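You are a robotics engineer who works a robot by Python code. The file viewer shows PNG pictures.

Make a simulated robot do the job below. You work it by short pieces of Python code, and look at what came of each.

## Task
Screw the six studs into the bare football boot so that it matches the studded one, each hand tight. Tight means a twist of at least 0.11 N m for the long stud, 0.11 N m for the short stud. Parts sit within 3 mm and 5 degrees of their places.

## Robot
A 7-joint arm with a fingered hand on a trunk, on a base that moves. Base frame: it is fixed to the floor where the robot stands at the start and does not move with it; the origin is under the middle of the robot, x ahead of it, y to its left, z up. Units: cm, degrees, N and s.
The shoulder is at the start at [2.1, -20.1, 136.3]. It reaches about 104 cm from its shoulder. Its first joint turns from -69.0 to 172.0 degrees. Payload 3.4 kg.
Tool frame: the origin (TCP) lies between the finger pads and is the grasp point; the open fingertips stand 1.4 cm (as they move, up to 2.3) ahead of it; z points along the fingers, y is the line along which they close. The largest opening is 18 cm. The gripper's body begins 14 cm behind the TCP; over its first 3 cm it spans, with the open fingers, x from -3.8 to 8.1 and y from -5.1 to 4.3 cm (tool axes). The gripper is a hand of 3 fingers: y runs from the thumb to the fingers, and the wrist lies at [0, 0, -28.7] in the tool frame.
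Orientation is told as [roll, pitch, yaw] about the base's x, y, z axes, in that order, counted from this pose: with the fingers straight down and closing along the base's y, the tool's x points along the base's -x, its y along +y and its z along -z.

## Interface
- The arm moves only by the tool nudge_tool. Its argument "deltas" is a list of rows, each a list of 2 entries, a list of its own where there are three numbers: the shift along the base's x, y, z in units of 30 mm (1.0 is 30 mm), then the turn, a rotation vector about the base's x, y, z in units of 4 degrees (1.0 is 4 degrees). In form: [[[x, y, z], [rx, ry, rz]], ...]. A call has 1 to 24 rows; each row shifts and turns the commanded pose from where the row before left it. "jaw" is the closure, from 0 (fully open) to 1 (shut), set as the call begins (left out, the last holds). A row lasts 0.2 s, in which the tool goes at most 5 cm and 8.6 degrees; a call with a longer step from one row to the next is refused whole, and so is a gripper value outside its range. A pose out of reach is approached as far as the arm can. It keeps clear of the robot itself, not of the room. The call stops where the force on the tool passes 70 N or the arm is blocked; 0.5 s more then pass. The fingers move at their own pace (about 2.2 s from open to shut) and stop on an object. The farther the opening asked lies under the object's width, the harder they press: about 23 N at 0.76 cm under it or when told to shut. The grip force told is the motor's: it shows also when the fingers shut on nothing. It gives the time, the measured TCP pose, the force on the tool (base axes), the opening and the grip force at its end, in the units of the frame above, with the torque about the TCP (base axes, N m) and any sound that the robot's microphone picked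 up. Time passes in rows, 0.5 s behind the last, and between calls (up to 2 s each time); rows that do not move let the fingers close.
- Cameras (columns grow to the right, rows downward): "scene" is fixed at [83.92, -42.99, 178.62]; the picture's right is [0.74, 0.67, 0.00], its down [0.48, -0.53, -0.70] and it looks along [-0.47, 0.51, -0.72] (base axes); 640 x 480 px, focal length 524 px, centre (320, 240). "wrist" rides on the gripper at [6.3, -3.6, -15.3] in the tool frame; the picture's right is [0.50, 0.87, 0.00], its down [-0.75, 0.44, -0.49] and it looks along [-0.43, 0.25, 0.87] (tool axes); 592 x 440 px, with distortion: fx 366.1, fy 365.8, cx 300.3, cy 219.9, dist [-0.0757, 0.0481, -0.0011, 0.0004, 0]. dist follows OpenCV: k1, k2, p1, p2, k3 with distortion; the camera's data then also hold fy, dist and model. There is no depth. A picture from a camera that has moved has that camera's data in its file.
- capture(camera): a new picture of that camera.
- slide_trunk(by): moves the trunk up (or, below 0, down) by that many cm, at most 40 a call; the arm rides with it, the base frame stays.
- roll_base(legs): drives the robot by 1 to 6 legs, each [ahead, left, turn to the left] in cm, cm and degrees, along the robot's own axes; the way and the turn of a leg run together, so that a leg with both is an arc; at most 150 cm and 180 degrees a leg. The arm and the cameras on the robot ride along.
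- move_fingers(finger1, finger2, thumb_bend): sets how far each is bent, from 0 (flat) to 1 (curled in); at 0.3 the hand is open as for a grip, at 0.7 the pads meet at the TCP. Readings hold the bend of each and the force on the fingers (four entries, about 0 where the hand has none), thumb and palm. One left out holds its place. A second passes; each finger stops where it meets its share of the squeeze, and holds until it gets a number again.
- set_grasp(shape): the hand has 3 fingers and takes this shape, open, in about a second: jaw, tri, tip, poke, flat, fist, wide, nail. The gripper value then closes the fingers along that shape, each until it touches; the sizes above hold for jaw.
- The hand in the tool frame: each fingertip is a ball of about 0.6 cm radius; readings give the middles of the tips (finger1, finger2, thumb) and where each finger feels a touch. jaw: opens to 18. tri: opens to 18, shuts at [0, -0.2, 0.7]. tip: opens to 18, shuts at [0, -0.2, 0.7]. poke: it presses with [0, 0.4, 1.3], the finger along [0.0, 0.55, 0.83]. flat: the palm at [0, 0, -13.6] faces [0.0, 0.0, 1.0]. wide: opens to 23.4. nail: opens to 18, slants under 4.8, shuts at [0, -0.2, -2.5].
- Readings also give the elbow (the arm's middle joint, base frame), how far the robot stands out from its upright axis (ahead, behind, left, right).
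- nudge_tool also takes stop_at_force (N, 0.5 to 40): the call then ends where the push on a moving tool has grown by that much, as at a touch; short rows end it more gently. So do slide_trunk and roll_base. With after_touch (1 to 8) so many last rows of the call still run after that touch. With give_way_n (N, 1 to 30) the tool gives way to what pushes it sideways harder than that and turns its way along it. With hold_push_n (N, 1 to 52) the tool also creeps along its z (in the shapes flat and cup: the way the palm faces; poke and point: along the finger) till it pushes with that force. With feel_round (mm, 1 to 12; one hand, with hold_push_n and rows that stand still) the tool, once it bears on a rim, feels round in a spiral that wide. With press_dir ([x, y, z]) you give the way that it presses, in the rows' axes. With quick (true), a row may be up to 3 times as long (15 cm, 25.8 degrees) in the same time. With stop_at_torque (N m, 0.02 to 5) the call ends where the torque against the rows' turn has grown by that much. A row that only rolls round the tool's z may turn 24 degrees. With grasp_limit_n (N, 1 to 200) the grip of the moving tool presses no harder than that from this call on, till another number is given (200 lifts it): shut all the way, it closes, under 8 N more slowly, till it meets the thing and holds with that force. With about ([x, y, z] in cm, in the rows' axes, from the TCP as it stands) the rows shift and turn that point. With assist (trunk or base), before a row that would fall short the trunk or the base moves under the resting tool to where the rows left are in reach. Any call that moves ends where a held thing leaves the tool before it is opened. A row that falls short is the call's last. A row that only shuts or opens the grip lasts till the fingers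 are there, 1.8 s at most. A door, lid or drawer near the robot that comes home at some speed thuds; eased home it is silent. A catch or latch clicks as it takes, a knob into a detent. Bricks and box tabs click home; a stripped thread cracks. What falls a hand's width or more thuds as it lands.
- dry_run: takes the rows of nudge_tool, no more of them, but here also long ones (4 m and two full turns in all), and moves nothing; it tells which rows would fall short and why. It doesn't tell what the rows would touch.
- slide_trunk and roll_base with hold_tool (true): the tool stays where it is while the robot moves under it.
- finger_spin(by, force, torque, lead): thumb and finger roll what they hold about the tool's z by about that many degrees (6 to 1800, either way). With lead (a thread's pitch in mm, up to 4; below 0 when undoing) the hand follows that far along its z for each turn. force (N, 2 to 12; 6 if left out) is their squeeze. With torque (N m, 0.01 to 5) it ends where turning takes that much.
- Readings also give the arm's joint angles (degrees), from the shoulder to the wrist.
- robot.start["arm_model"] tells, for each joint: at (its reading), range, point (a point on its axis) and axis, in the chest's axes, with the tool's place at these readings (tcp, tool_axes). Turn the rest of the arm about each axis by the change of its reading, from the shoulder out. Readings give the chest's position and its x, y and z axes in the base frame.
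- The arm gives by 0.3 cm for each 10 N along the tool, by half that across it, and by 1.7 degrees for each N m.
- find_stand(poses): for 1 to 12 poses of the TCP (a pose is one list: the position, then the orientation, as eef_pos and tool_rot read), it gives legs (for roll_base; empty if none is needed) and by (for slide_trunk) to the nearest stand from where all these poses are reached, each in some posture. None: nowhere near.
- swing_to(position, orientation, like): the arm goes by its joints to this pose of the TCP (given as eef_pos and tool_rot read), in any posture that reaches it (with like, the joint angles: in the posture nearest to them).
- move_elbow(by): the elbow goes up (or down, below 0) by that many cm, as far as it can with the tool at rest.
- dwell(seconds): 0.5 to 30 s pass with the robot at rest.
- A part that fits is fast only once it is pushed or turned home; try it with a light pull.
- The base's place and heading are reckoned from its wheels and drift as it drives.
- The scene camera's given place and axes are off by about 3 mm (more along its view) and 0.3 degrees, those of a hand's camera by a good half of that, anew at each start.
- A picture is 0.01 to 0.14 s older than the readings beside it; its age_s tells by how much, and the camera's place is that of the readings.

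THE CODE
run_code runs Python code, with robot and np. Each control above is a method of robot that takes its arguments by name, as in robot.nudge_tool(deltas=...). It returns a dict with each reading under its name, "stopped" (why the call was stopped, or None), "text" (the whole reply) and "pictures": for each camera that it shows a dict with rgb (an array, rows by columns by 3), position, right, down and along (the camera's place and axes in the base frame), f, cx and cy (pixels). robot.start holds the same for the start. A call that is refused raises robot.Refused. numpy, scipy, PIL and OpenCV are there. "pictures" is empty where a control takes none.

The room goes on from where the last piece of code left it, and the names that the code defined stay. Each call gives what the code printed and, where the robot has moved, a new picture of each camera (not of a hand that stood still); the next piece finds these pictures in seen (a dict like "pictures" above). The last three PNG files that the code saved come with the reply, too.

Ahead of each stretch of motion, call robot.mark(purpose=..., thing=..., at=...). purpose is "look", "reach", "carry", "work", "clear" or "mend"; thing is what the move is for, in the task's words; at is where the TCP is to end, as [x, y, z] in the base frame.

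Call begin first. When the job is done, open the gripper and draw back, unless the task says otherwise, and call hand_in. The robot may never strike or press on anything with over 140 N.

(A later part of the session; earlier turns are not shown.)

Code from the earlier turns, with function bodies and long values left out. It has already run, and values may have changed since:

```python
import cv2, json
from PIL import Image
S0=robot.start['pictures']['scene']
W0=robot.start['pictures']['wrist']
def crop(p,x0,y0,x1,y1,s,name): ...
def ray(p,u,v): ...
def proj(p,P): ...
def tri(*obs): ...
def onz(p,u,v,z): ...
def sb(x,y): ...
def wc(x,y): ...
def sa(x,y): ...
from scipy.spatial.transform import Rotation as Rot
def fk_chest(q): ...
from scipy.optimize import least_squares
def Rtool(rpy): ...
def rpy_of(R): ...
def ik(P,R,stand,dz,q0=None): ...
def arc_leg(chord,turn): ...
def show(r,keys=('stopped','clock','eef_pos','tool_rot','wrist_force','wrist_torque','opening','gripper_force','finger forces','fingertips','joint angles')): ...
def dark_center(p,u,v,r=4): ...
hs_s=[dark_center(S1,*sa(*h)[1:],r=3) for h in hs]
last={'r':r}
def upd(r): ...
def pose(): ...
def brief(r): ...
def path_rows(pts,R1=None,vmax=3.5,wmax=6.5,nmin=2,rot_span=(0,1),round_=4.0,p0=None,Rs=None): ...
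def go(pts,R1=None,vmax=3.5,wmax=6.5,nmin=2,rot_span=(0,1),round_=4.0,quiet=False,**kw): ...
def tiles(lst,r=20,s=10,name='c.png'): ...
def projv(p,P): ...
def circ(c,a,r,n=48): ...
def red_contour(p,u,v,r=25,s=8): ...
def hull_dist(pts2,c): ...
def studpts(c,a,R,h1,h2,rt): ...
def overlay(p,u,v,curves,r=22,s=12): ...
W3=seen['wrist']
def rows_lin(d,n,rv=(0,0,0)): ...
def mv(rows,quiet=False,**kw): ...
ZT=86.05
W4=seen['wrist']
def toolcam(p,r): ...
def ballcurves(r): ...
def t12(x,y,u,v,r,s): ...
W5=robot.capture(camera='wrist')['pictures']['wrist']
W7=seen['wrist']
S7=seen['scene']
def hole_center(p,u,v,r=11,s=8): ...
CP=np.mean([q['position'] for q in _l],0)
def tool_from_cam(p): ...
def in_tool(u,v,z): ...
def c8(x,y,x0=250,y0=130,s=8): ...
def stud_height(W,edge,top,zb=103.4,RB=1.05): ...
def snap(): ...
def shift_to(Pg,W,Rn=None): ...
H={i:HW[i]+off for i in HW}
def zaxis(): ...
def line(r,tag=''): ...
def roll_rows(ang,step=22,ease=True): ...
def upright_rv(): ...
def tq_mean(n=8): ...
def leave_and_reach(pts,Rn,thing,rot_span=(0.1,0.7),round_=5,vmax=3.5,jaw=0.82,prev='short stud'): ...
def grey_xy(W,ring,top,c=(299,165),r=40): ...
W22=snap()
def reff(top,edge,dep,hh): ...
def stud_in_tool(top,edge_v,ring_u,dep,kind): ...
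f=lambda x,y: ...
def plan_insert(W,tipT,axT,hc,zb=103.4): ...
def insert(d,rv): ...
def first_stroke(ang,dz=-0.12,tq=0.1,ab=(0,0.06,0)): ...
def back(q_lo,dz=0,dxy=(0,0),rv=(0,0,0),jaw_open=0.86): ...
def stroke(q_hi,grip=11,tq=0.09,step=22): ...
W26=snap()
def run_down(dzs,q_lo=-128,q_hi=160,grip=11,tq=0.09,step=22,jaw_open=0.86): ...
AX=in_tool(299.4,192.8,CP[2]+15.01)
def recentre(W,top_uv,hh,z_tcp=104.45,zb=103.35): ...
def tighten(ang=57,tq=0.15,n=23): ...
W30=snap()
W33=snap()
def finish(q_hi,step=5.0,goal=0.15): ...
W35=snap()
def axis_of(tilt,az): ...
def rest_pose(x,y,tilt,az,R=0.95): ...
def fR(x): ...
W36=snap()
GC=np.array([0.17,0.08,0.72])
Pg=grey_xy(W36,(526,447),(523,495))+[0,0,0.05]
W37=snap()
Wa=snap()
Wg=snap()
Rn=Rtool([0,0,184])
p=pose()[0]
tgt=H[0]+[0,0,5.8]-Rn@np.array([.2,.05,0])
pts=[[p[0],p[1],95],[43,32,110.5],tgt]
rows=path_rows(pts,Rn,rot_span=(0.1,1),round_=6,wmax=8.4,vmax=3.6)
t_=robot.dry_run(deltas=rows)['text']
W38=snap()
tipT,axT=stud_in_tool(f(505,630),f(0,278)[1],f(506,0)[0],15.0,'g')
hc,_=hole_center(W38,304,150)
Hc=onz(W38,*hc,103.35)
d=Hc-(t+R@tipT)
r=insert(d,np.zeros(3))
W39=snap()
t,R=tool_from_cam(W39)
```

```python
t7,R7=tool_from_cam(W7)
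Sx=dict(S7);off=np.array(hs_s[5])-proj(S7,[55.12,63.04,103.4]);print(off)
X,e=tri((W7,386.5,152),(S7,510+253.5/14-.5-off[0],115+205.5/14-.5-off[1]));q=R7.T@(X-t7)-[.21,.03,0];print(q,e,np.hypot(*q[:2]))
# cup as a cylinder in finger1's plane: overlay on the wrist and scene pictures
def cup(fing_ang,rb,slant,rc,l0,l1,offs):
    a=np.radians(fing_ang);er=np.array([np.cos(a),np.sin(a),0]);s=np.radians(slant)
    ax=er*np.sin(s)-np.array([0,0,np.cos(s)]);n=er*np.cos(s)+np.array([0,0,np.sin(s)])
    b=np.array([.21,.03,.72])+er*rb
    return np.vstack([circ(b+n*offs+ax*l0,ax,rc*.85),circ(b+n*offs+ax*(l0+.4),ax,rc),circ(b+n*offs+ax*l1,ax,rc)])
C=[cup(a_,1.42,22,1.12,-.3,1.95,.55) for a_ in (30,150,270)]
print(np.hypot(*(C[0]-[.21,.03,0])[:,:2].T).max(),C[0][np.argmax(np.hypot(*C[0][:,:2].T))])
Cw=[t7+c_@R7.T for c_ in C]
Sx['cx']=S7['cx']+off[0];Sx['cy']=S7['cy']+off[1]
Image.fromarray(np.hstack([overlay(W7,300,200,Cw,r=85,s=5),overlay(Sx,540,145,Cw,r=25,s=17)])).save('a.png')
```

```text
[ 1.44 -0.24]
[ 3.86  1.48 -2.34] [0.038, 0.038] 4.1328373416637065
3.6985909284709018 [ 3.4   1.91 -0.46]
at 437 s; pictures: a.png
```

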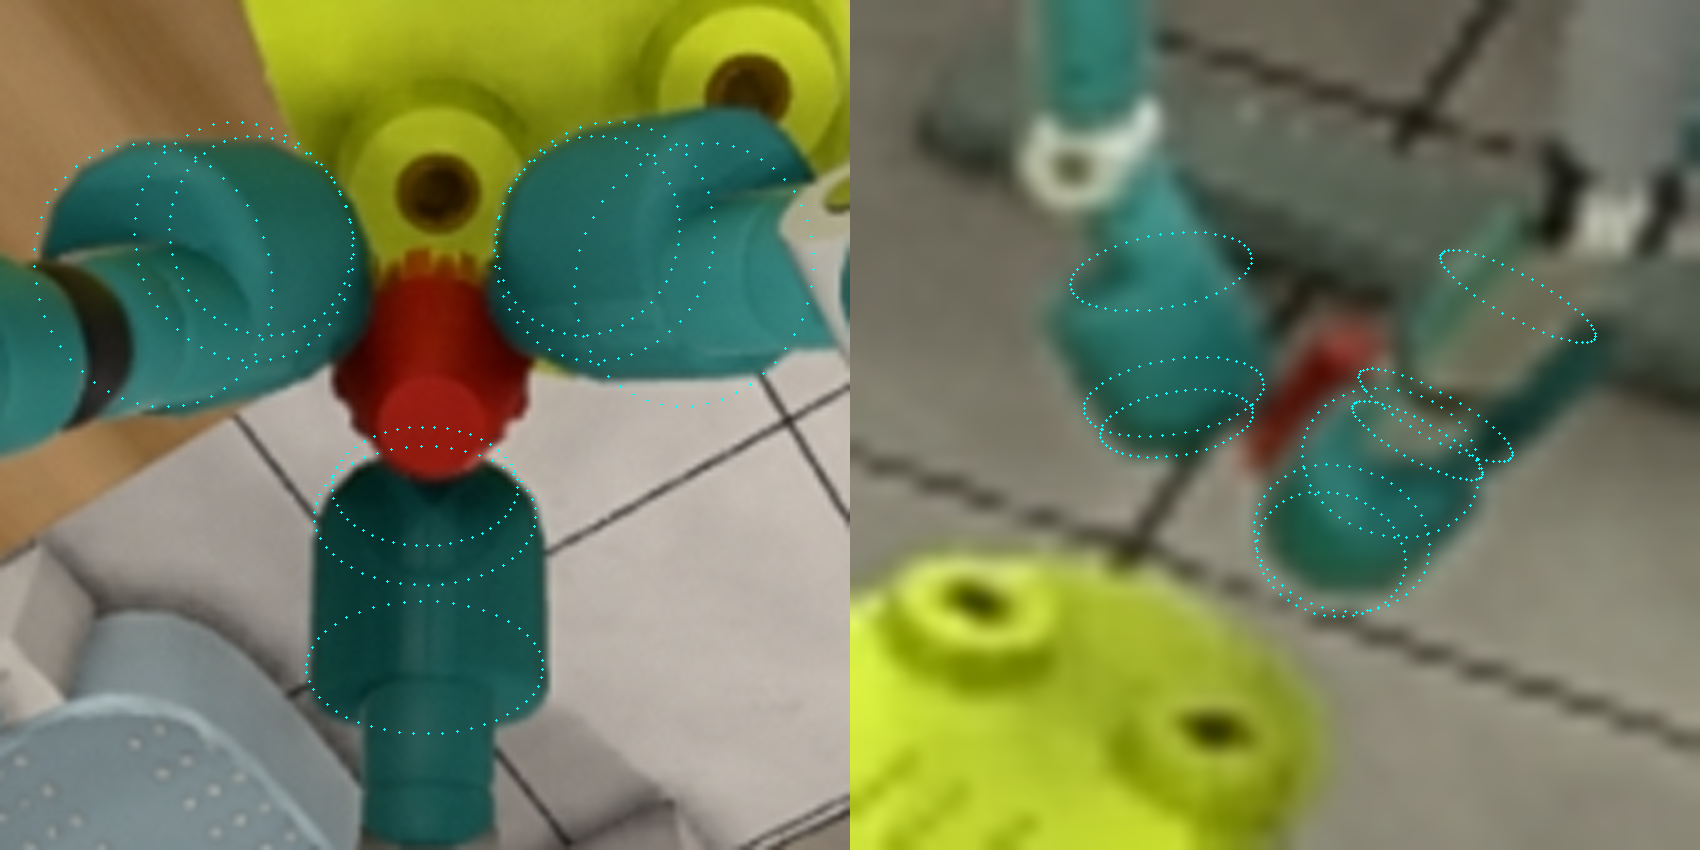

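```python
e=in_tool(*f(486,634),CP[2]+15.0)-AX;e[2]=0;print(e)
robot.mark(purpose='work',thing='short stud',at=[49.7,47.5,104.45])
r=first_stroke(80,ab=tuple(e))
W40=snap()
tiles([(W39,299,185),(W40,299,185)],r=32,s=12,name='b.png')
assert not r['stopped'] and np.linalg.norm(r['wrist_force'][:2])<5
dxy=(pose()[1]@e)[:2];print(dxy)
r=back(-27,dxy=dxy,jaw_open=0.865);line(r,'back')
W41=snap();print(tool_from_cam(W41)[0],rpy_of(tool_from_cam(W41)[1]))
tiles([(W26,299,185),(W41,299,185)],r=32,s=12,name='a.png')
```

```text
[0.15 0.1  0.  ]
first 439.9 [49.88, 47.61, 104.79] [-0.5, 0.1, 104.3] F [1.1, -1.1, 1.6] T [0.01, 0.0, 0.02] op 1.62 [7.2, 4.8, 0.1, 0.0, 3.6, 0.0] q7 54.2 None []
[-0.06 -0.17]
back 442.7 [49.7, 47.52, 104.76] [-0.1, -0.1, -174.8] F [0.0, -0.3, -0.4] T [0.02, 0.02, -0.01] op 2.44 [0.0, 0.0, 0.0, 0.1, 0.0, 0.0] q7 -26.6 None []
[ 49.53  47.62 104.87] [  -0.13   -0.04 -174.72]
at 443 s; pictures: scene, wrist, b.png, a.png
```

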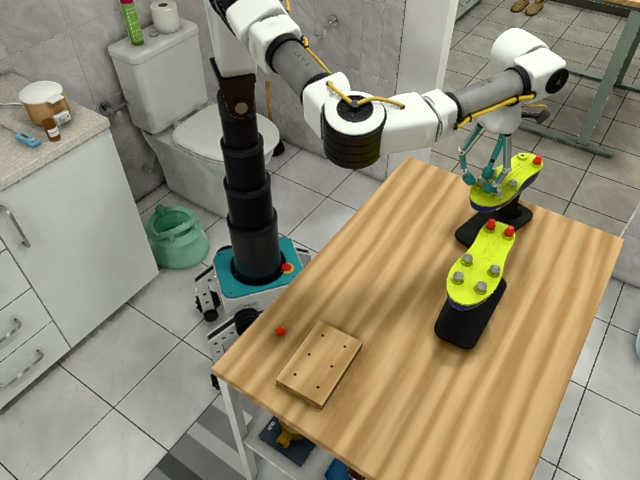

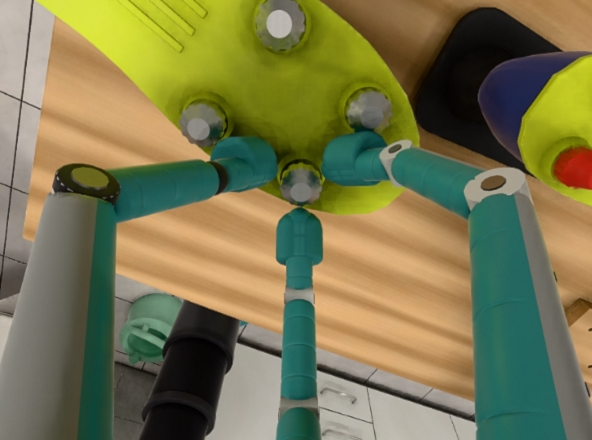

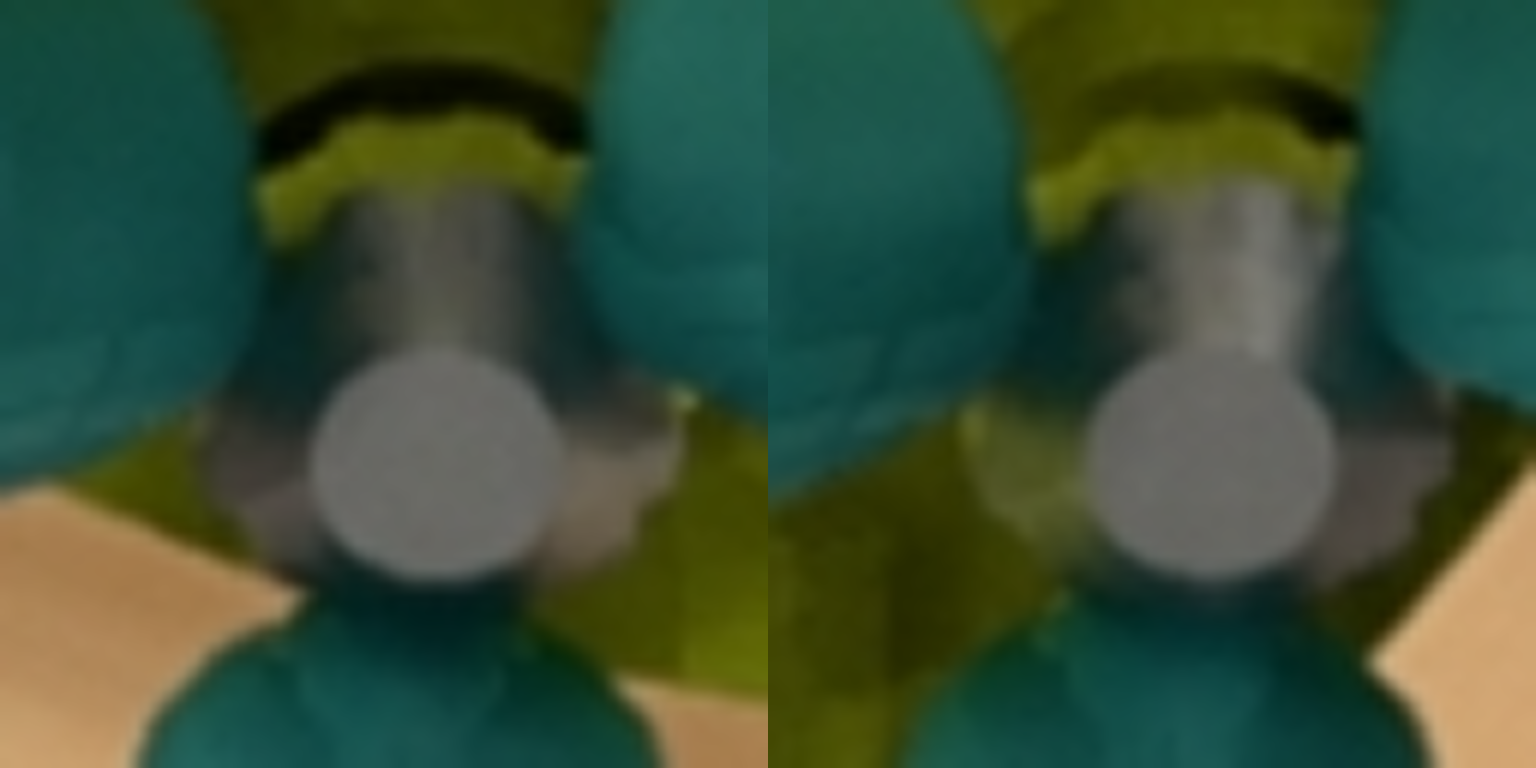

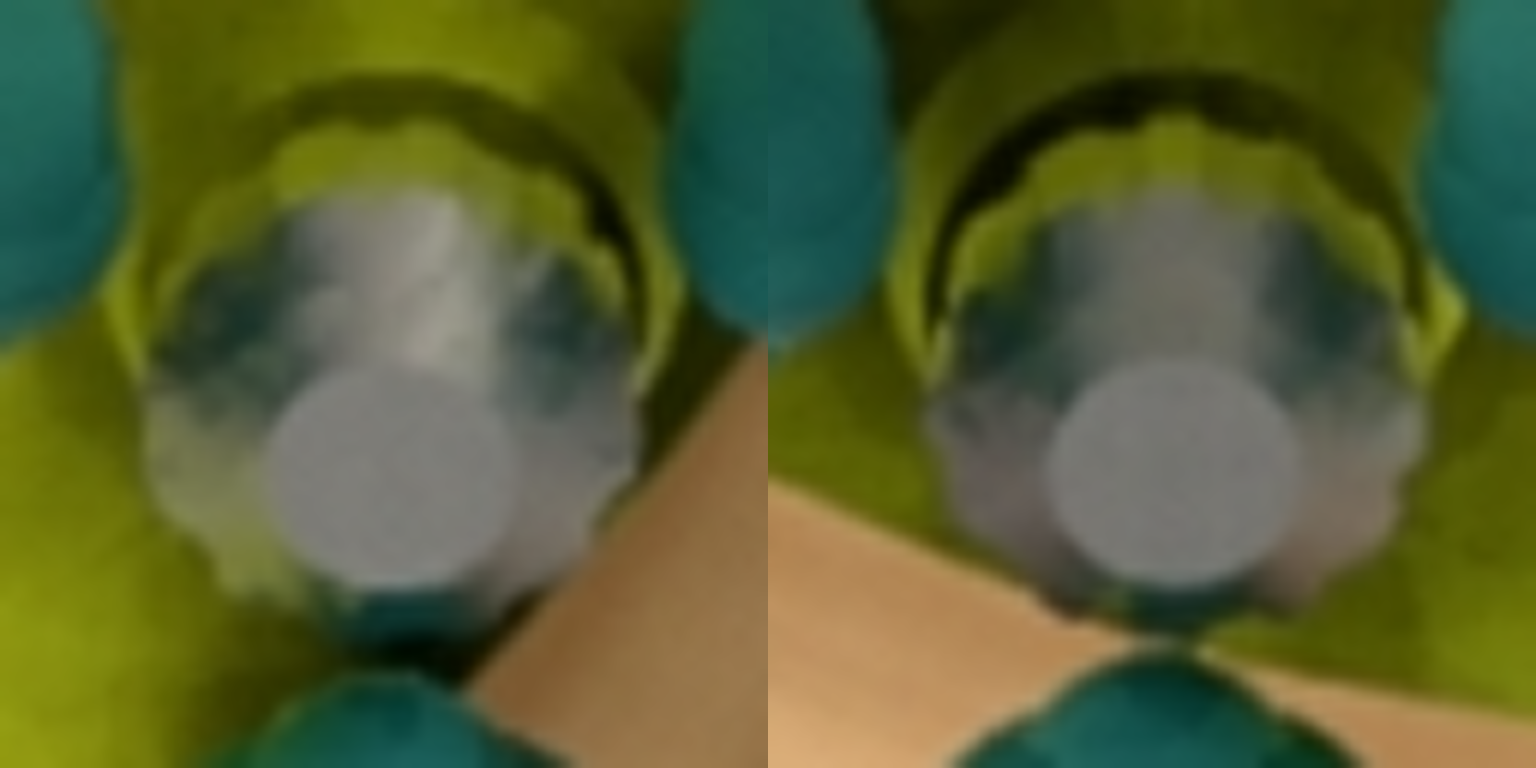

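```python
dzs=[None,-0.1,0,0,0,-0.1,0,0,0,-0.08,0,0,-0.06,0,0]
r=run_down(dzs,q_lo=-27,q_hi=56,grip=10,jaw_open=0.865)
W42=snap();print(tool_from_cam(W42)[0],rpy_of(tool_from_cam(W42)[1]))
tiles([(W35,299,185),(W42,299,185)],r=32,s=12,name='a.png')
```

```text
stroke 82 445.7 [49.93, 47.48, 104.71] [-0.3, 0.1, 102.7] F [3.0, 1.4, -0.4] T [-0.01, -0.05, 0.04] op 1.62 [8.8, 9.2, 0.0, 0.0, 9.9, 0.0] q7 55.9 None []
stroke 83 450.4 [49.72, 47.48, 104.79] [-0.4, 0.1, 102.7] F [1.1, 3.5, 0.1] T [0.05, -0.01, -0.01] op 1.64 [7.2, 8.6, 0.1, 0.0, 9.0, 0.1] q7 56.0 None []
stroke 83 455.2 [49.61, 47.48, 104.58] [-0.2, -0.3, 102.7] F [0.8, 2.0, -0.3] T [-0.03, 0.04, 0.02] op 1.63 [8.4, 8.3, 0.1, 0.1, 10.8, 0.1] q7 55.9 None []
stroke 84 459.8 [49.65, 47.5, 104.69] [-0.1, -0.1, 102.4] F [1.8, 3.8, -0.7] T [0.03, -0.01, 0.0] op 1.6 [8.9, 8.9, 0.0, 0.0, 10.5, 0.1] q7 56.4 None []
stroke 84 464.4 [49.72, 47.5, 104.72] [-0.4, -0.1, 102.5] F [1.4, 3.2, -0.5] T [0.03, 0.02, 0.05] op 1.49 [8.7, 9.2, 0.0, 0.0, 10.2, 0.0] q7 56.4 None []
stroke 84 469.1 [49.59, 47.41, 104.57] [-0.5, -0.1, 102.6] F [2.0, 1.9, 0.8] T [0.04, 0.0, 0.03] op 1.69 [8.1, 8.0, 0.0, 0.0, 9.7, 0.0] q7 56.3 None []
stroke 83 473.6 [49.71, 47.57, 104.52] [-0.1, -0.3, 102.6] F [2.1, 3.1, -0.3] T [0.0, -0.03, 0.0] op 1.59 [9.2, 8.3, 0.1, 0.0, 11.0, 0.0] q7 56.0 None []
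stroke 82 478.1 [49.61, 47.36, 104.53] [-0.3, 0.0, 103.0] F [0.2, 2.1, 0.3] T [-0.01, -0.03, 0.03] op 1.61 [6.0, 6.1, 0.0, 0.1, 6.6, 0.1] q7 55.8 None []
stroke 83 482.6 [49.67, 47.65, 104.52] [-0.5, -0.1, 102.7] F [1.7, 3.5, -0.1] T [0.01, 0.01, 0.02] op 1.49 [8.8, 8.9, 0.0, 0.0, 11.0, 0.0] q7 56.1 None []
stroke 83 487.3 [49.64, 47.53, 104.54] [-0.3, -0.3, 102.9] F [0.2, 5.2, -0.9] T [0.01, -0.02, 0.03] op 1.63 [8.2, 9.1, 0.0, 0.0, 11.0, 0.0] q7 55.6 None []
stroke 83 492.3 [49.58, 47.44, 104.53] [-0.1, -0.2, 102.5] F [2.1, 4.0, 0.0] T [0.05, -0.04, 0.04] op 1.57 [8.3, 9.7, 0.0, 0.0, 10.9, 0.1] q7 56.0 None []
stroke 83 497.8 [49.59, 47.54, 104.52] [-0.4, -0.1, 102.6] F [0.8, 2.4, 0.1] T [0.05, 0.0, 0.01] op 1.5 [8.7, 9.5, 0.0, 0.0, 11.2, 0.0] q7 55.9 None []
stroke 83 502.7 [49.58, 47.42, 104.5] [-0.3, -0.2, 102.8] F [1.1, 5.0, 0.3] T [0.05, 0.01, 0.0] op 1.46 [8.4, 9.1, 0.0, 0.1, 12.2, 0.0] q7 55.8 None []
stroke 83 508.3 [49.84, 47.53, 104.35] [-0.3, -0.3, 102.5] F [1.4, 2.2, 0.5] T [0.03, 0.0, 0.04] op 1.76 [7.6, 8.7, 0.0, 0.0, 9.7, 0.0] q7 56.1 None []
stroke 84 512.8 [49.64, 47.46, 104.5] [-0.4, -0.2, 102.4] F [1.8, 3.2, 0.9] T [0.01, 0.0, 0.0] op 1.35 [9.4, 9.8, 0.0, 0.0, 11.5, 0.1] q7 56.3 None []
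[ 49.61  47.63 104.41] [ -0.42  -0.1  102.51]
at 513 s; pictures: scene, wrist, a.png
```

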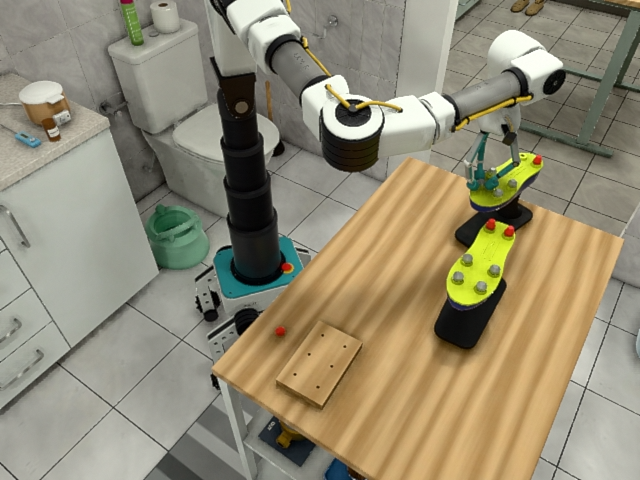

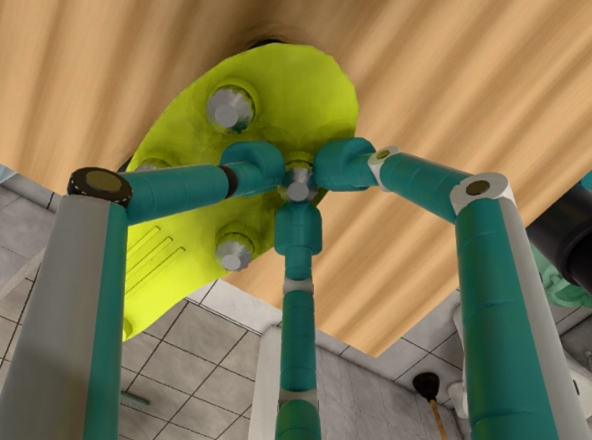

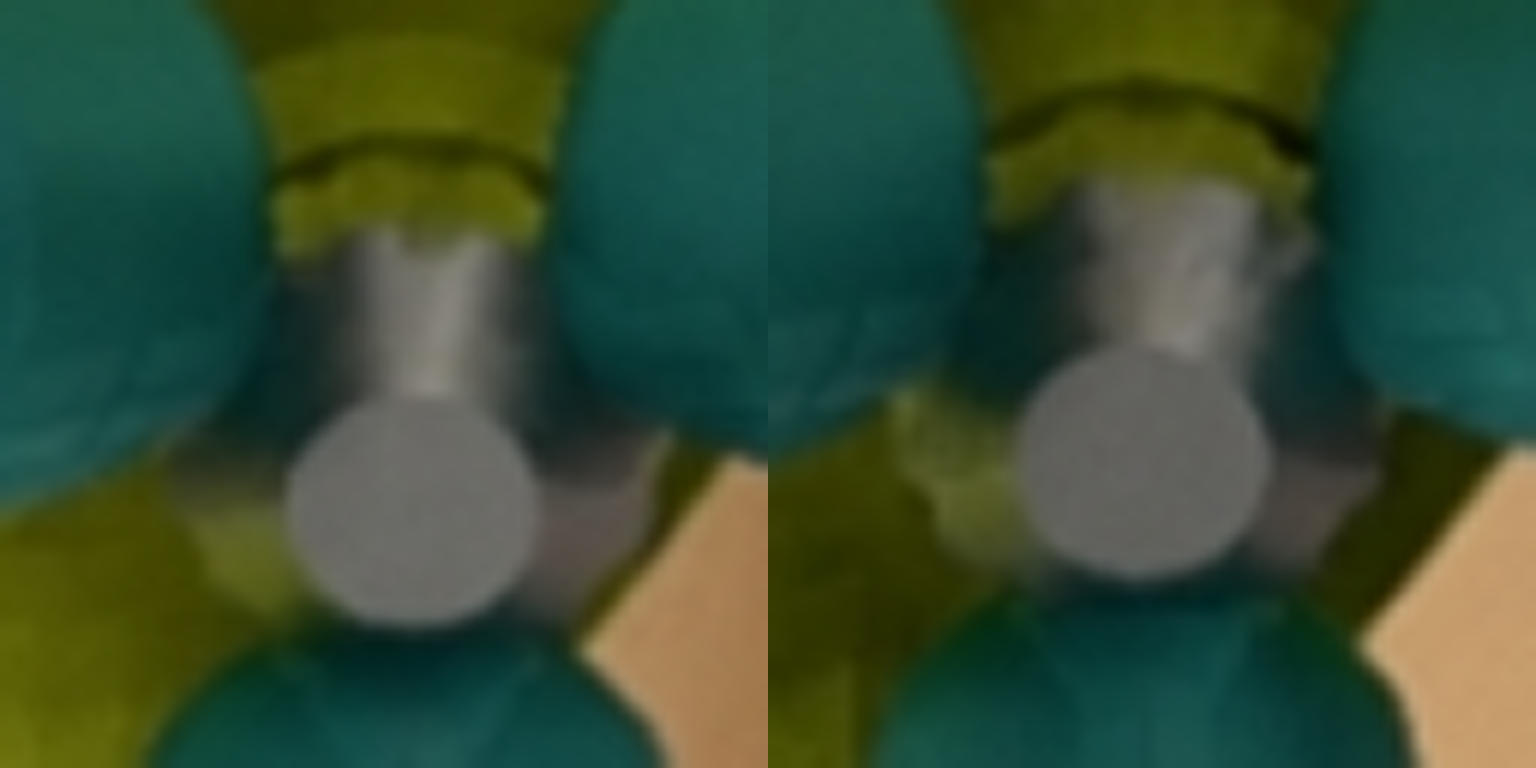

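```python
ok=False
for i in range(4):
    r=back(-27,dxy=(0.04,0.09) if i==0 else (0,0),jaw_open=0.865)
    ok=finish(58,step=4.5,goal=0.17)
    if ok or last['r']['stopped'] or last['r']['joint angles'][6]<50: break
print(ok)
W43=snap();print(tool_from_cam(W43)[0])
tiles([(W35,299,185),(W43,299,185)],r=32,s=12,name='a.png')
```

```text
slow 85 520.8 [49.69, 47.49, 104.5] [-0.4, -0.4, 100.9] F [1.6, 1.7, 0.2] T [-0.03, 0.02, 0.04] op 1.76 [8.6, 8.0, 0.0, 0.1, 8.6, 0.0] q7 57.8 None []
slow 67 528.5 [49.78, 47.58, 104.47] [-0.3, -0.2, 118.6] F [0.5, 1.6, 0.2] T [-0.01, 0.03, 0.1] op 1.63 [11.4, 12.0, 0.0, 0.0, 12.5, 0.1] q7 40.0 stopped in row 17: the torque grew by the amount asked; the commanded pose is now the measured one []
hold 529.0 [49.79, 47.57, 104.47] [-0.3, -0.1, 118.9] F [0.0, 0.9, -0.8] T [0.05, 0.04, 0.11] op 1.6 [11.0, 12.0, 0.0, 0.0, 12.2, 0.1] q7 39.8 None []
slow 10 531.4 [49.82, 47.56, 104.48] [-0.4, 0.2, 109.2] F [-0.8, 0.9, 0.7] T [0.06, 0.0, 0.2] op 1.6 [11.1, 12.5, 0.0, 0.0, 12.3, 0.1] q7 49.5 stopped in row 6: the torque grew by the amount asked; the commanded pose is now the measured one []
hold 532.0 [49.82, 47.56, 104.48] [-0.5, 0.2, 109.3] F [-0.8, 0.9, 0.2] T [0.04, 0.02, 0.15] op 1.61 [11.0, 12.1, 0.0, 0.0, 12.3, 0.0] q7 49.4 None []
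True
[ 49.82  47.8  104.53]
at 532 s; pictures: scene, wrist, a.png
```

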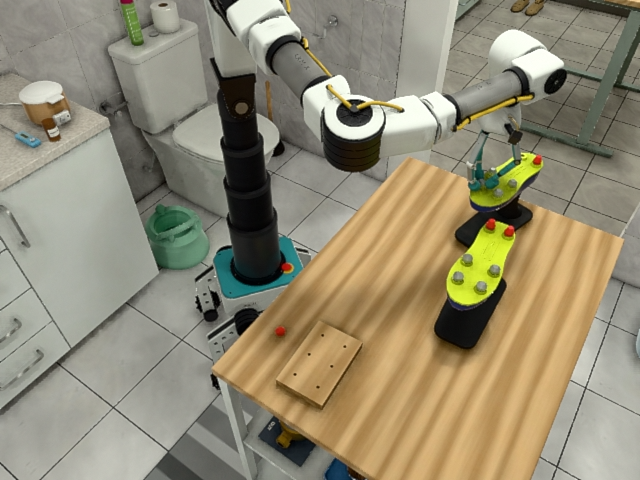

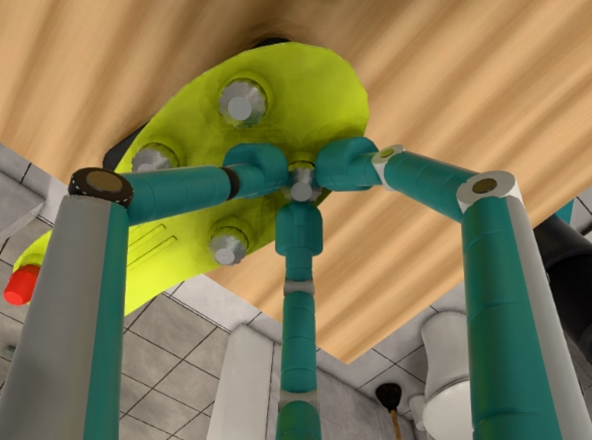

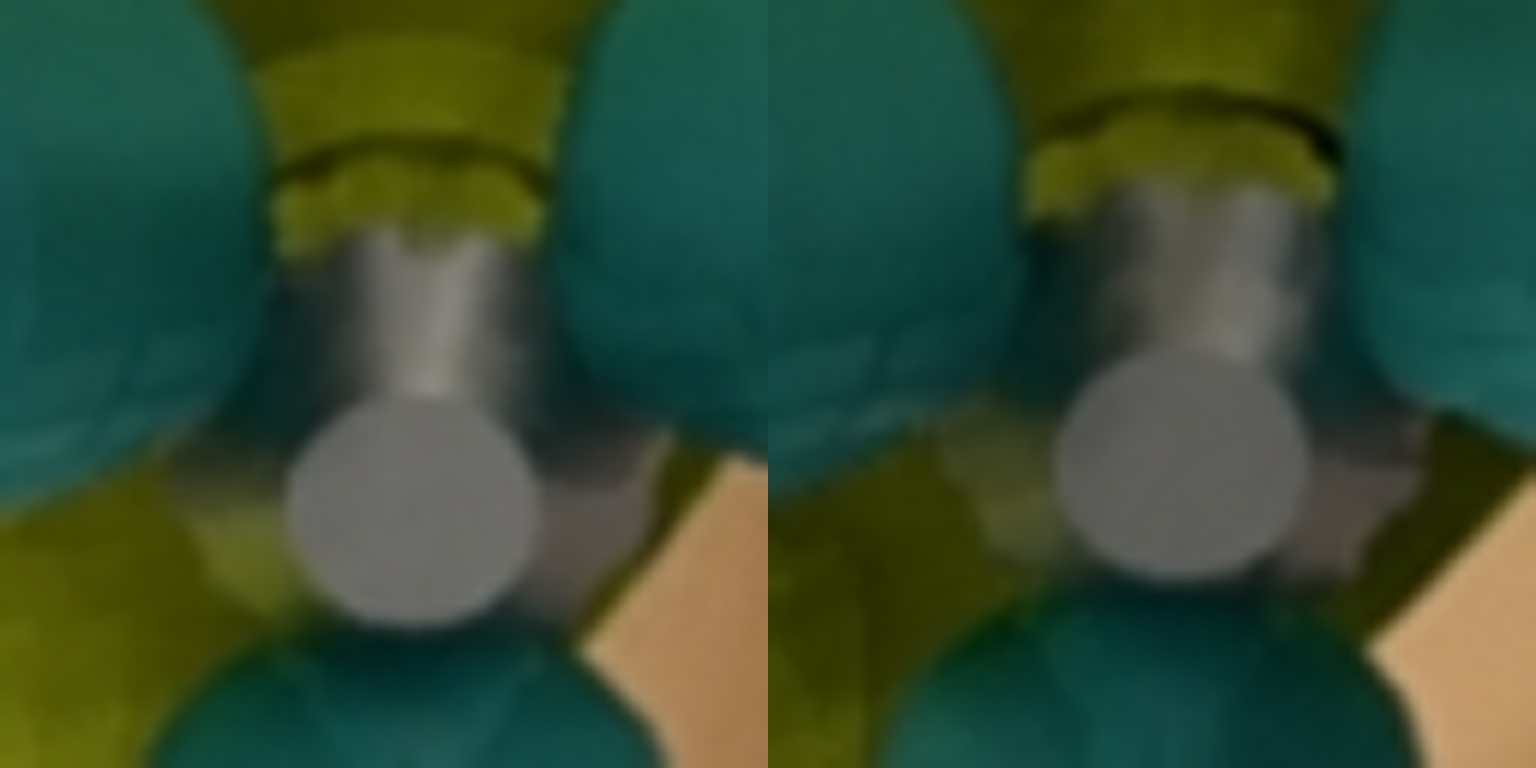

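```python
obsR=[(W36,red_contour(W36,431,252,26)),(W37,red_contour(W37,448,286,30)),(W30,red_contour(W30,229,402,22)),(W0,red_contour(W0,467,161,13)),(S0,red_contour(S0,280,331,12))]
def fR(x,fix=None):
    c,a=rest_pose(*x[:4]);R_,h1,h2,rt=x[4:8];res=[]
    for i,(p,cn) in enumerate(obsR):
        o=x[8+2*i:10+2*i]
        res.append(hull_dist(projv(p,studpts(c,a,R_,h1,h2,rt))+o,cn[::6]));res.append(o*0.3)
    return np.concatenate(res)
s=least_squares(fR,[35.9,-2.5,40,-80,.94,.8,1.85,.48]+[0]*10);print(s.x,np.std(s.fun));xR=s.x
c,a=rest_pose(*xR[:4]);print(c,a)
ims=[]
for i,(W,u,v) in enumerate([(W36,431,252),(W37,448,286),(W30,229,402)]):
    Wx=dict(W);Wx['cx']+=xR[8+2*i];Wx['cy']+=xR[9+2*i]
    Wx['rgb']=np.clip(255*(W['rgb']/255.)**0.6,0,255).astype(np.uint8)
    ims.append(overlay(Wx,u,v-3,[studpts(c,a,*xR[4:8]),circ(c-a*.6,a,.25,16)],r=30,s=10))
Image.fromarray(np.hstack(ims)).save('a.png')
```

```text
[ 36.01  -2.52  32.59 -82.96   0.93   0.63   1.77   0.55   1.9    4.68
   0.89   2.32   1.08   1.44  -0.49  -0.71  -0.13  -1.22] 0.36943779654620795
[36.01 -2.52 86.56] [ 0.07 -0.53  0.84]
at 532 s; pictures: a.png
```

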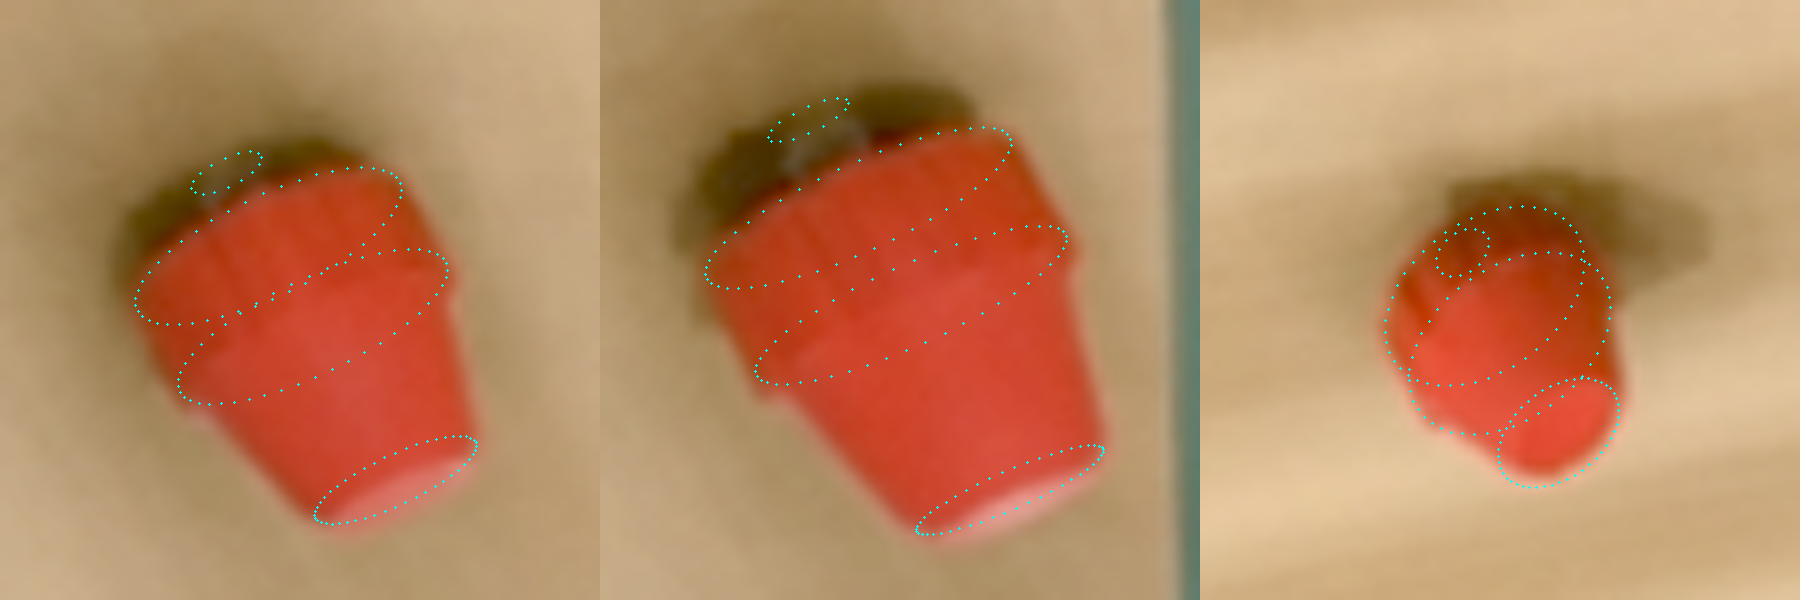

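```python
def sil(p,c,a,dm,cn,o=(0,0)):
    R_,h1,rb,h2,rt=dm
    A=projv(p,np.vstack([circ(c,a,R_),circ(c+a*h1,a,R_)]))+o;B=projv(p,np.vstack([circ(c+a*h1,a,rb),circ(c+a*h2,a,rt)]))+o
    return np.minimum(hull_dist(A,cn),hull_dist(B,cn))
def red_contour2(p,u,v,r=25,s=8,fr=0.42):
    u=int(u);v=int(v);im=p['rgb'][v-r:v+r,u-r:u+r].astype(np.float32)
    im=cv2.resize(im,None,fx=s,fy=s,interpolation=cv2.INTER_CUBIC)
    g=(im[...,0]-im[...,1])/(im[...,0]+im[...,1]+15)
    fg=np.median(g[g>0.8*g.max()]);bg=np.percentile(g,25)
    m=(g>bg+fr*(fg-bg)).astype(np.uint8);m=cv2.morphologyEx(m,cv2.MORPH_OPEN,np.ones((9,9),np.uint8))
    cs,_=cv2.findContours(m,cv2.RETR_EXTERNAL,cv2.CHAIN_APPROX_NONE);c=max(cs,key=cv2.contourArea)[:,0,:].astype(float)
    return (c+.5)/s-.5+[u-r,v-r]
obsR=[(W36,red_contour2(W36,431,252,28)),(W37,red_contour2(W37,448,286,30)),(W30,red_contour2(W30,229,402,22)),(W0,red_contour2(W0,467,161,13))]
def fR(x):
    c,a=rest_pose(*x[:4]);res=[]
    for i,(p,cn) in enumerate(obsR):
        o=x[9+2*i:11+2*i]
        res.append(sil(p,c,a,x[4:9],cn[::6],o));res.append(o*0.3)
    return np.concatenate(res)
s=least_squares(fR,[36,-2.5,33,-80,.94,.8,.85,2,.48]+[0]*8,loss='soft_l1',f_scale=.5);print(s.x,np.std(s.fun));xR=s.x
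c,a=rest_pose(*xR[:4]);DM=xR[4:9].copy()
def curves(c,a,dm): return [circ(c,a,dm[0]),circ(c+a*dm[1],a,dm[0]),circ(c+a*dm[3],a,dm[4])]
ims=[]
for i,(W,u,v) in enumerate([(W36,431,252),(W37,448,286),(W30,229,402)]):
    Wx=dict(W);Wx['cx']+=xR[9+2*i];Wx['cy']+=xR[10+2*i]
    ims.append(overlay(Wx,u,v-3,curves(c,a,DM),r=30,s=10))
Image.fromarray(np.hstack(ims)).save('a.png')
def tilted_R(a,yaw):
    rv=np.cross([0,0,1],a);rv=rv/np.linalg.norm(rv)*np.arccos(a[2])
    return Rot.from_rotvec(rv).as_matrix()@Rtool([0,0,yaw])
Rg=tilted_R(a,(xR[3]-210)%360);Pg=c+a*1.25;Tg=Pg-Rg@GC;print(Tg,rpy_of(Rg))
p=pose()[0]
pts=[[p[0],p[1],110.5],[44,28,109],Tg+a*13,Tg+a*4]
rows=path_rows(pts,Rg,rot_span=(0.15,0.85),round_=6,vmax=3.8,wmax=8.4)
print(len(rows),robot.dry_run(deltas=rows)['text'])
print(pose()[0]+np.cumsum([np.array(a_[0])*3 for a_ in rows],0))
```

```text
[ 36.02  -2.53  30.61 -82.95   0.96   0.76   0.89   1.81   0.58   1.43
   4.2    0.39   1.74   1.13   0.56  -0.6   -1.04] 0.3640493918583822
[36.28 -3.41 88.28] [ 16.48 -26.17  63.2 ]
22 every row is in reach
fingertips at the last pose, as now bent (base frame): [[35.3, -5.9, 90.7], [36.4, -4.1, 91.7], [37.6, -5.5, 90.7]]
[[ 49.82  47.56 105.21]
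 [ 49.82  47.56 107.41]
 [ 49.31  45.83 110.21]
 [ 48.27  42.34 110.1 ]
 [ 47.23  38.84 109.83]
 [ 46.19  35.34 109.56]
 [ 45.16  31.84 109.27]
 [ 44.25  28.33 108.8 ]
 [ 43.46  24.82 108.15]
 [ 42.79  21.32 107.32]
 [ 42.15  17.82 106.45]
 [ 41.51  14.33 105.57]
 [ 40.88  10.83 104.69]
 [ 40.24   7.34 103.82]
 [ 39.61   3.84 102.94]
 [ 38.97   0.35 102.06]
 [ 38.34  -3.15 101.19]
 [ 37.69  -6.62 100.24]
 [ 37.01  -8.46  97.52]
 [ 36.71  -6.91  94.25]
 [ 36.58  -5.8   92.36]
 [ 36.53  -5.43  91.73]]
at 532 s; pictures: scene, wrist, a.png
```

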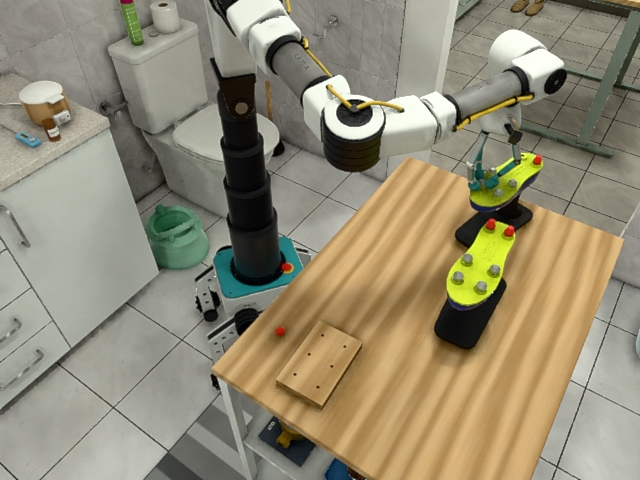

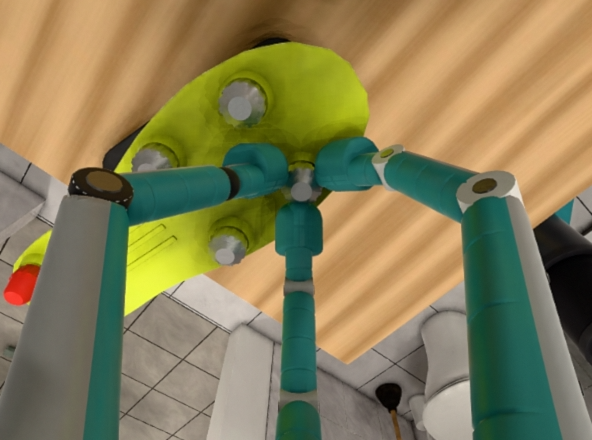

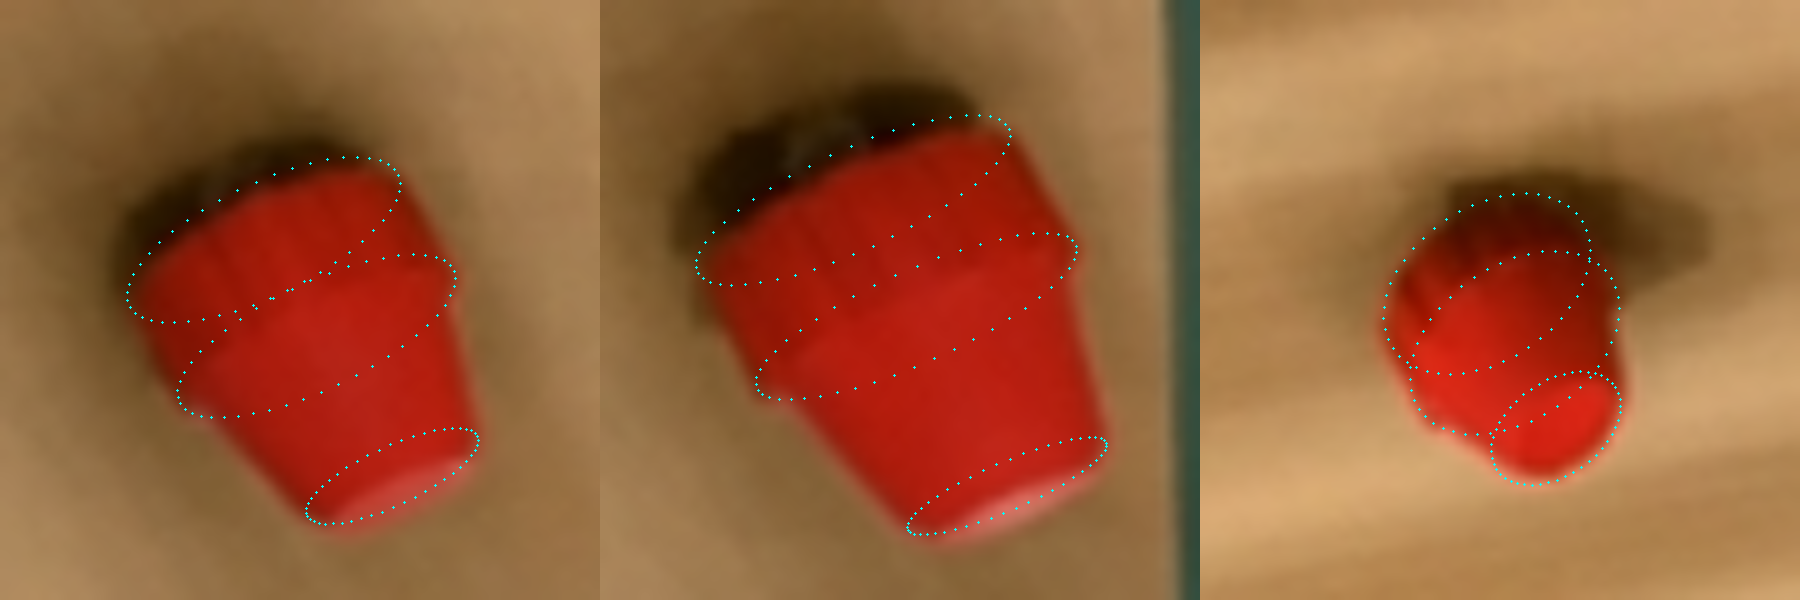

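```python
c,a=rest_pose(36.03,-2.65,34,-81)
Rg=tilted_R(a,69);Pg=c+a*1.25;Tg=Pg-Rg@GC;print(Tg,rpy_of(Rg))
p=pose()[0]
pts=[[p[0],p[1],110.5],[44.5,30,109],Tg+a*10,Tg+a*3.5]
rows=path_rows(pts,Rg,rot_span=(0.15,0.85),round_=6,vmax=3.6,wmax=8.4)
t_=robot.dry_run(deltas=rows)['text'];print(len(rows),t_);assert t_.startswith('every') and len(rows)<24
robot.mark(purpose='reach',thing='long stud',at=list(map(float,pts[-1])))
r=mv(rows_lin([0,0,0],1)+rows,jaw=0.83)
W44=snap();print(tool_from_cam(W44)[0],rpy_of(tool_from_cam(W44)[1]))
Image.fromarray(np.hstack([overlay(W44,299,165,[],r=34,s=12),overlay(W44,299,165,curves(c,a,[.95,.78,.85,1.95,.49]),r=34,s=12)])).save('a.png')
```

```text
[36.34 -3.63 88.27] [ 18.64 -28.97  64.15]
22 every row is in reach
fingertips at the last pose, as now bent (base frame): [[35.5, -6.0, 90.1], [36.5, -4.2, 91.2], [37.7, -5.6, 90.2]]
stopped: None
clock: 538.7 | eef_pos: [36.72, -5.86, 90.93] | tool_rot: [18.7, -29.0, 63.9] | wrist_force: [0.3, 0.2, 0.2] | wrist_torque: [-0.03, -0.02, 0.0] | opening: 3.05 | gripper_force: 0.0 | finger forces: [0.0, 0.0, 0.0, 0.0, 0.0, 0.0] | fingertips: [[1.76, 1.13, 0.69], [-1.93, 1.12, 0.75], [0.07, -2.07, 0.74]] | joint angles: [85.8, 141.9, -139.3, 71.4, -31.9, 66.8, -19.5]
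   > joints allow a turn about the tool's z of: [200.0, -150.0]
[36.68 -5.86 91.01] [ 18.71 -28.95  64.02]
at 539 s; pictures: scene, wrist, a.png
```

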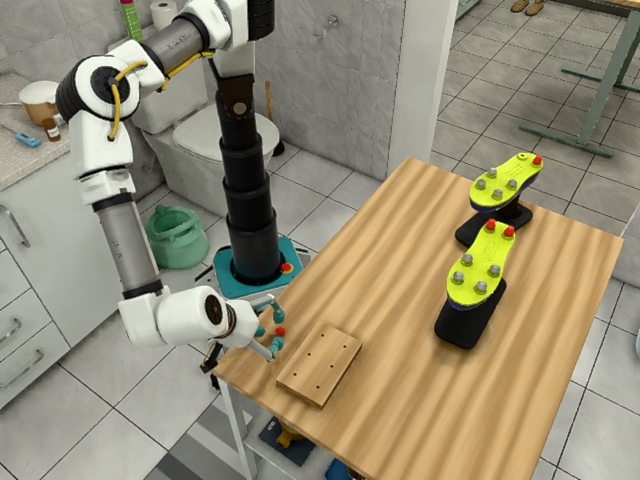

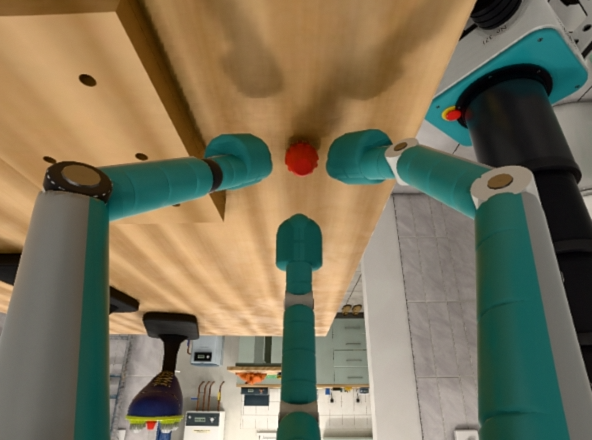

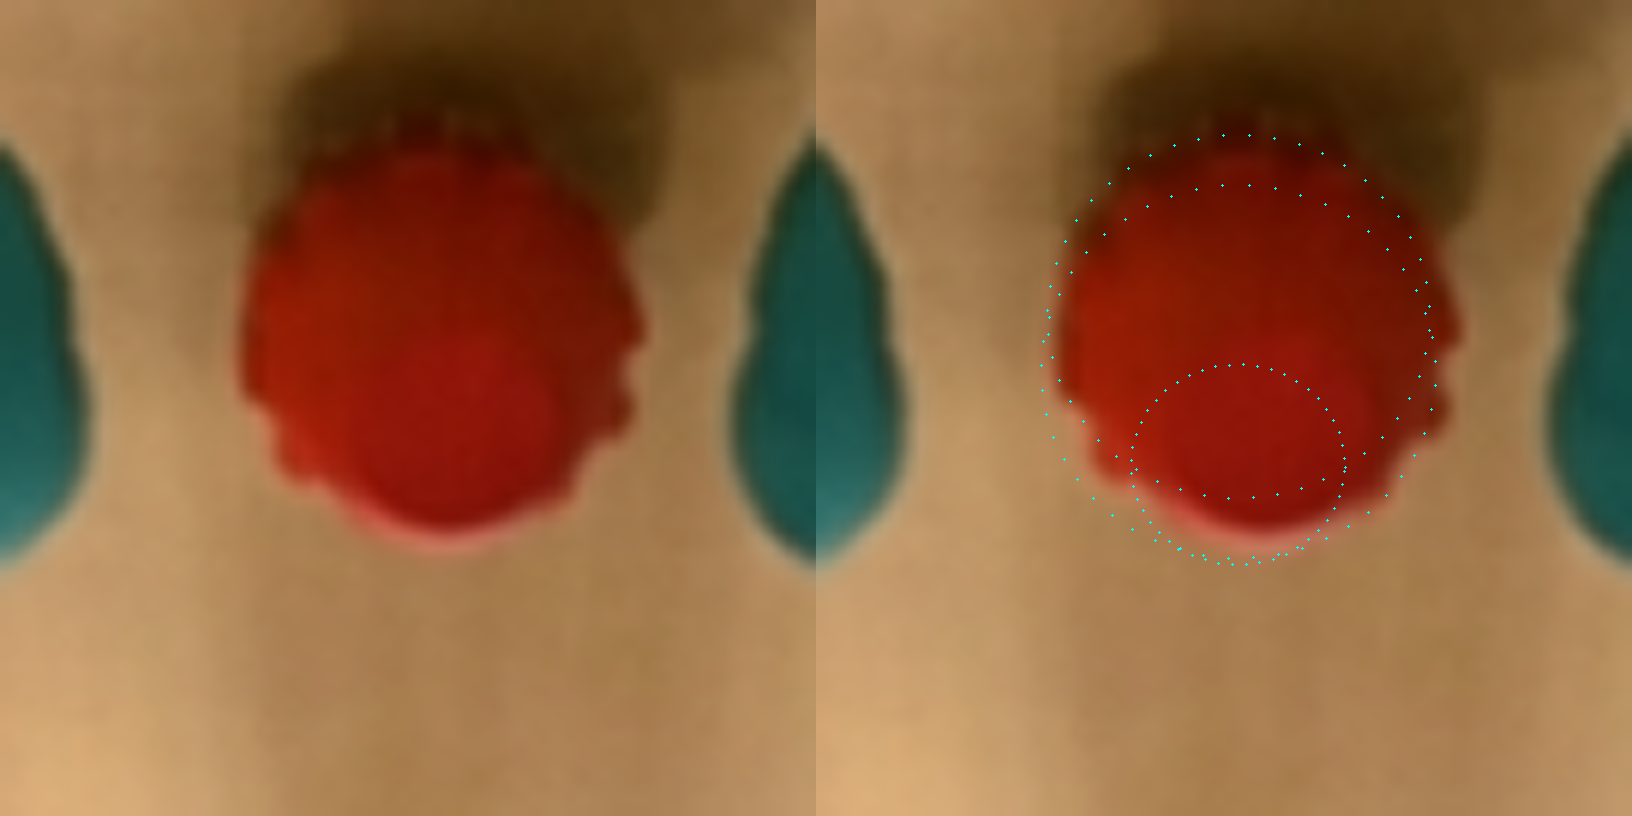

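```python
def feats(W,c,a,h2,R_=0.95):
    A=projv(W,circ(c,a,R_,180));B=projv(W,circ(c+a*.78,a,R_,180));T=projv(W,c+a*h2)
    return np.array([T[0],T[1],A[:,1].min(),(B[:,0].min()+B[:,0].max())/2,B[:,0].max()-B[:,0].min()])
# reference: the upright red stud
ref=[(W3,[298.6,179.8,149.3,298.7,37.0]),(W4,[297.5,202.5,166.8,297.4,41.8]),(W5,[295.3,200.7,165.6,295.9,40.6])]
def fc(x): return np.concatenate([feats(W,np.array([x[2+2*i],x[3+2*i],ZT+.52]),np.array([0,0,1.]),x[0],x[1])-o for i,(W,o) in enumerate(ref)])
s=least_squares(fc,[1.95,.95]+[47.45,17.5]*3);print(s.x,s.fun);H2,RRd=s.x[:2]
g=lambda x,y:t12(x,y,299,165,34,12)
ob=np.array([*g(450,432),g(0,115)[1],g(442.5,0)[0],405/12])
def ft(x):
    c,a=rest_pose(*x[:4]);c=c+[0,0,x[4]]
    return np.r_[(feats(W44,c,a,H2,RRd)-ob)/0.4,x[4]/0.1,(x[2]-34)/3,(x[3]+81)/5]
s=least_squares(ft,[36,-2.6,34,-81,0]);print(s.x,s.fun)
c,a=rest_pose(*s.x[:4]);c=c+[0,0,s.x[4]]
t,R=tool_from_cam(W44);print('in tool',R.T@(c-t),R.T@a)
```

```text
[ 1.81  0.97 47.48 17.69 47.5  17.64 47.53 17.65] [-0.03  0.11 -0.1   0.03  0.21 -0.17  0.08 -0.09  0.18 -0.12  0.13 -0.18
  0.17 -0.13 -0.08]
[ 35.97  -2.8   35.19 -83.2    0.  ] [-0.19  0.11 -0.12  0.19 -0.12  0.02  0.4  -0.44]
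in tool [0.   0.26 5.41] [ 0.03  0.01 -1.  ]
at 539 s; pictures: none, as the robot has not moved
```

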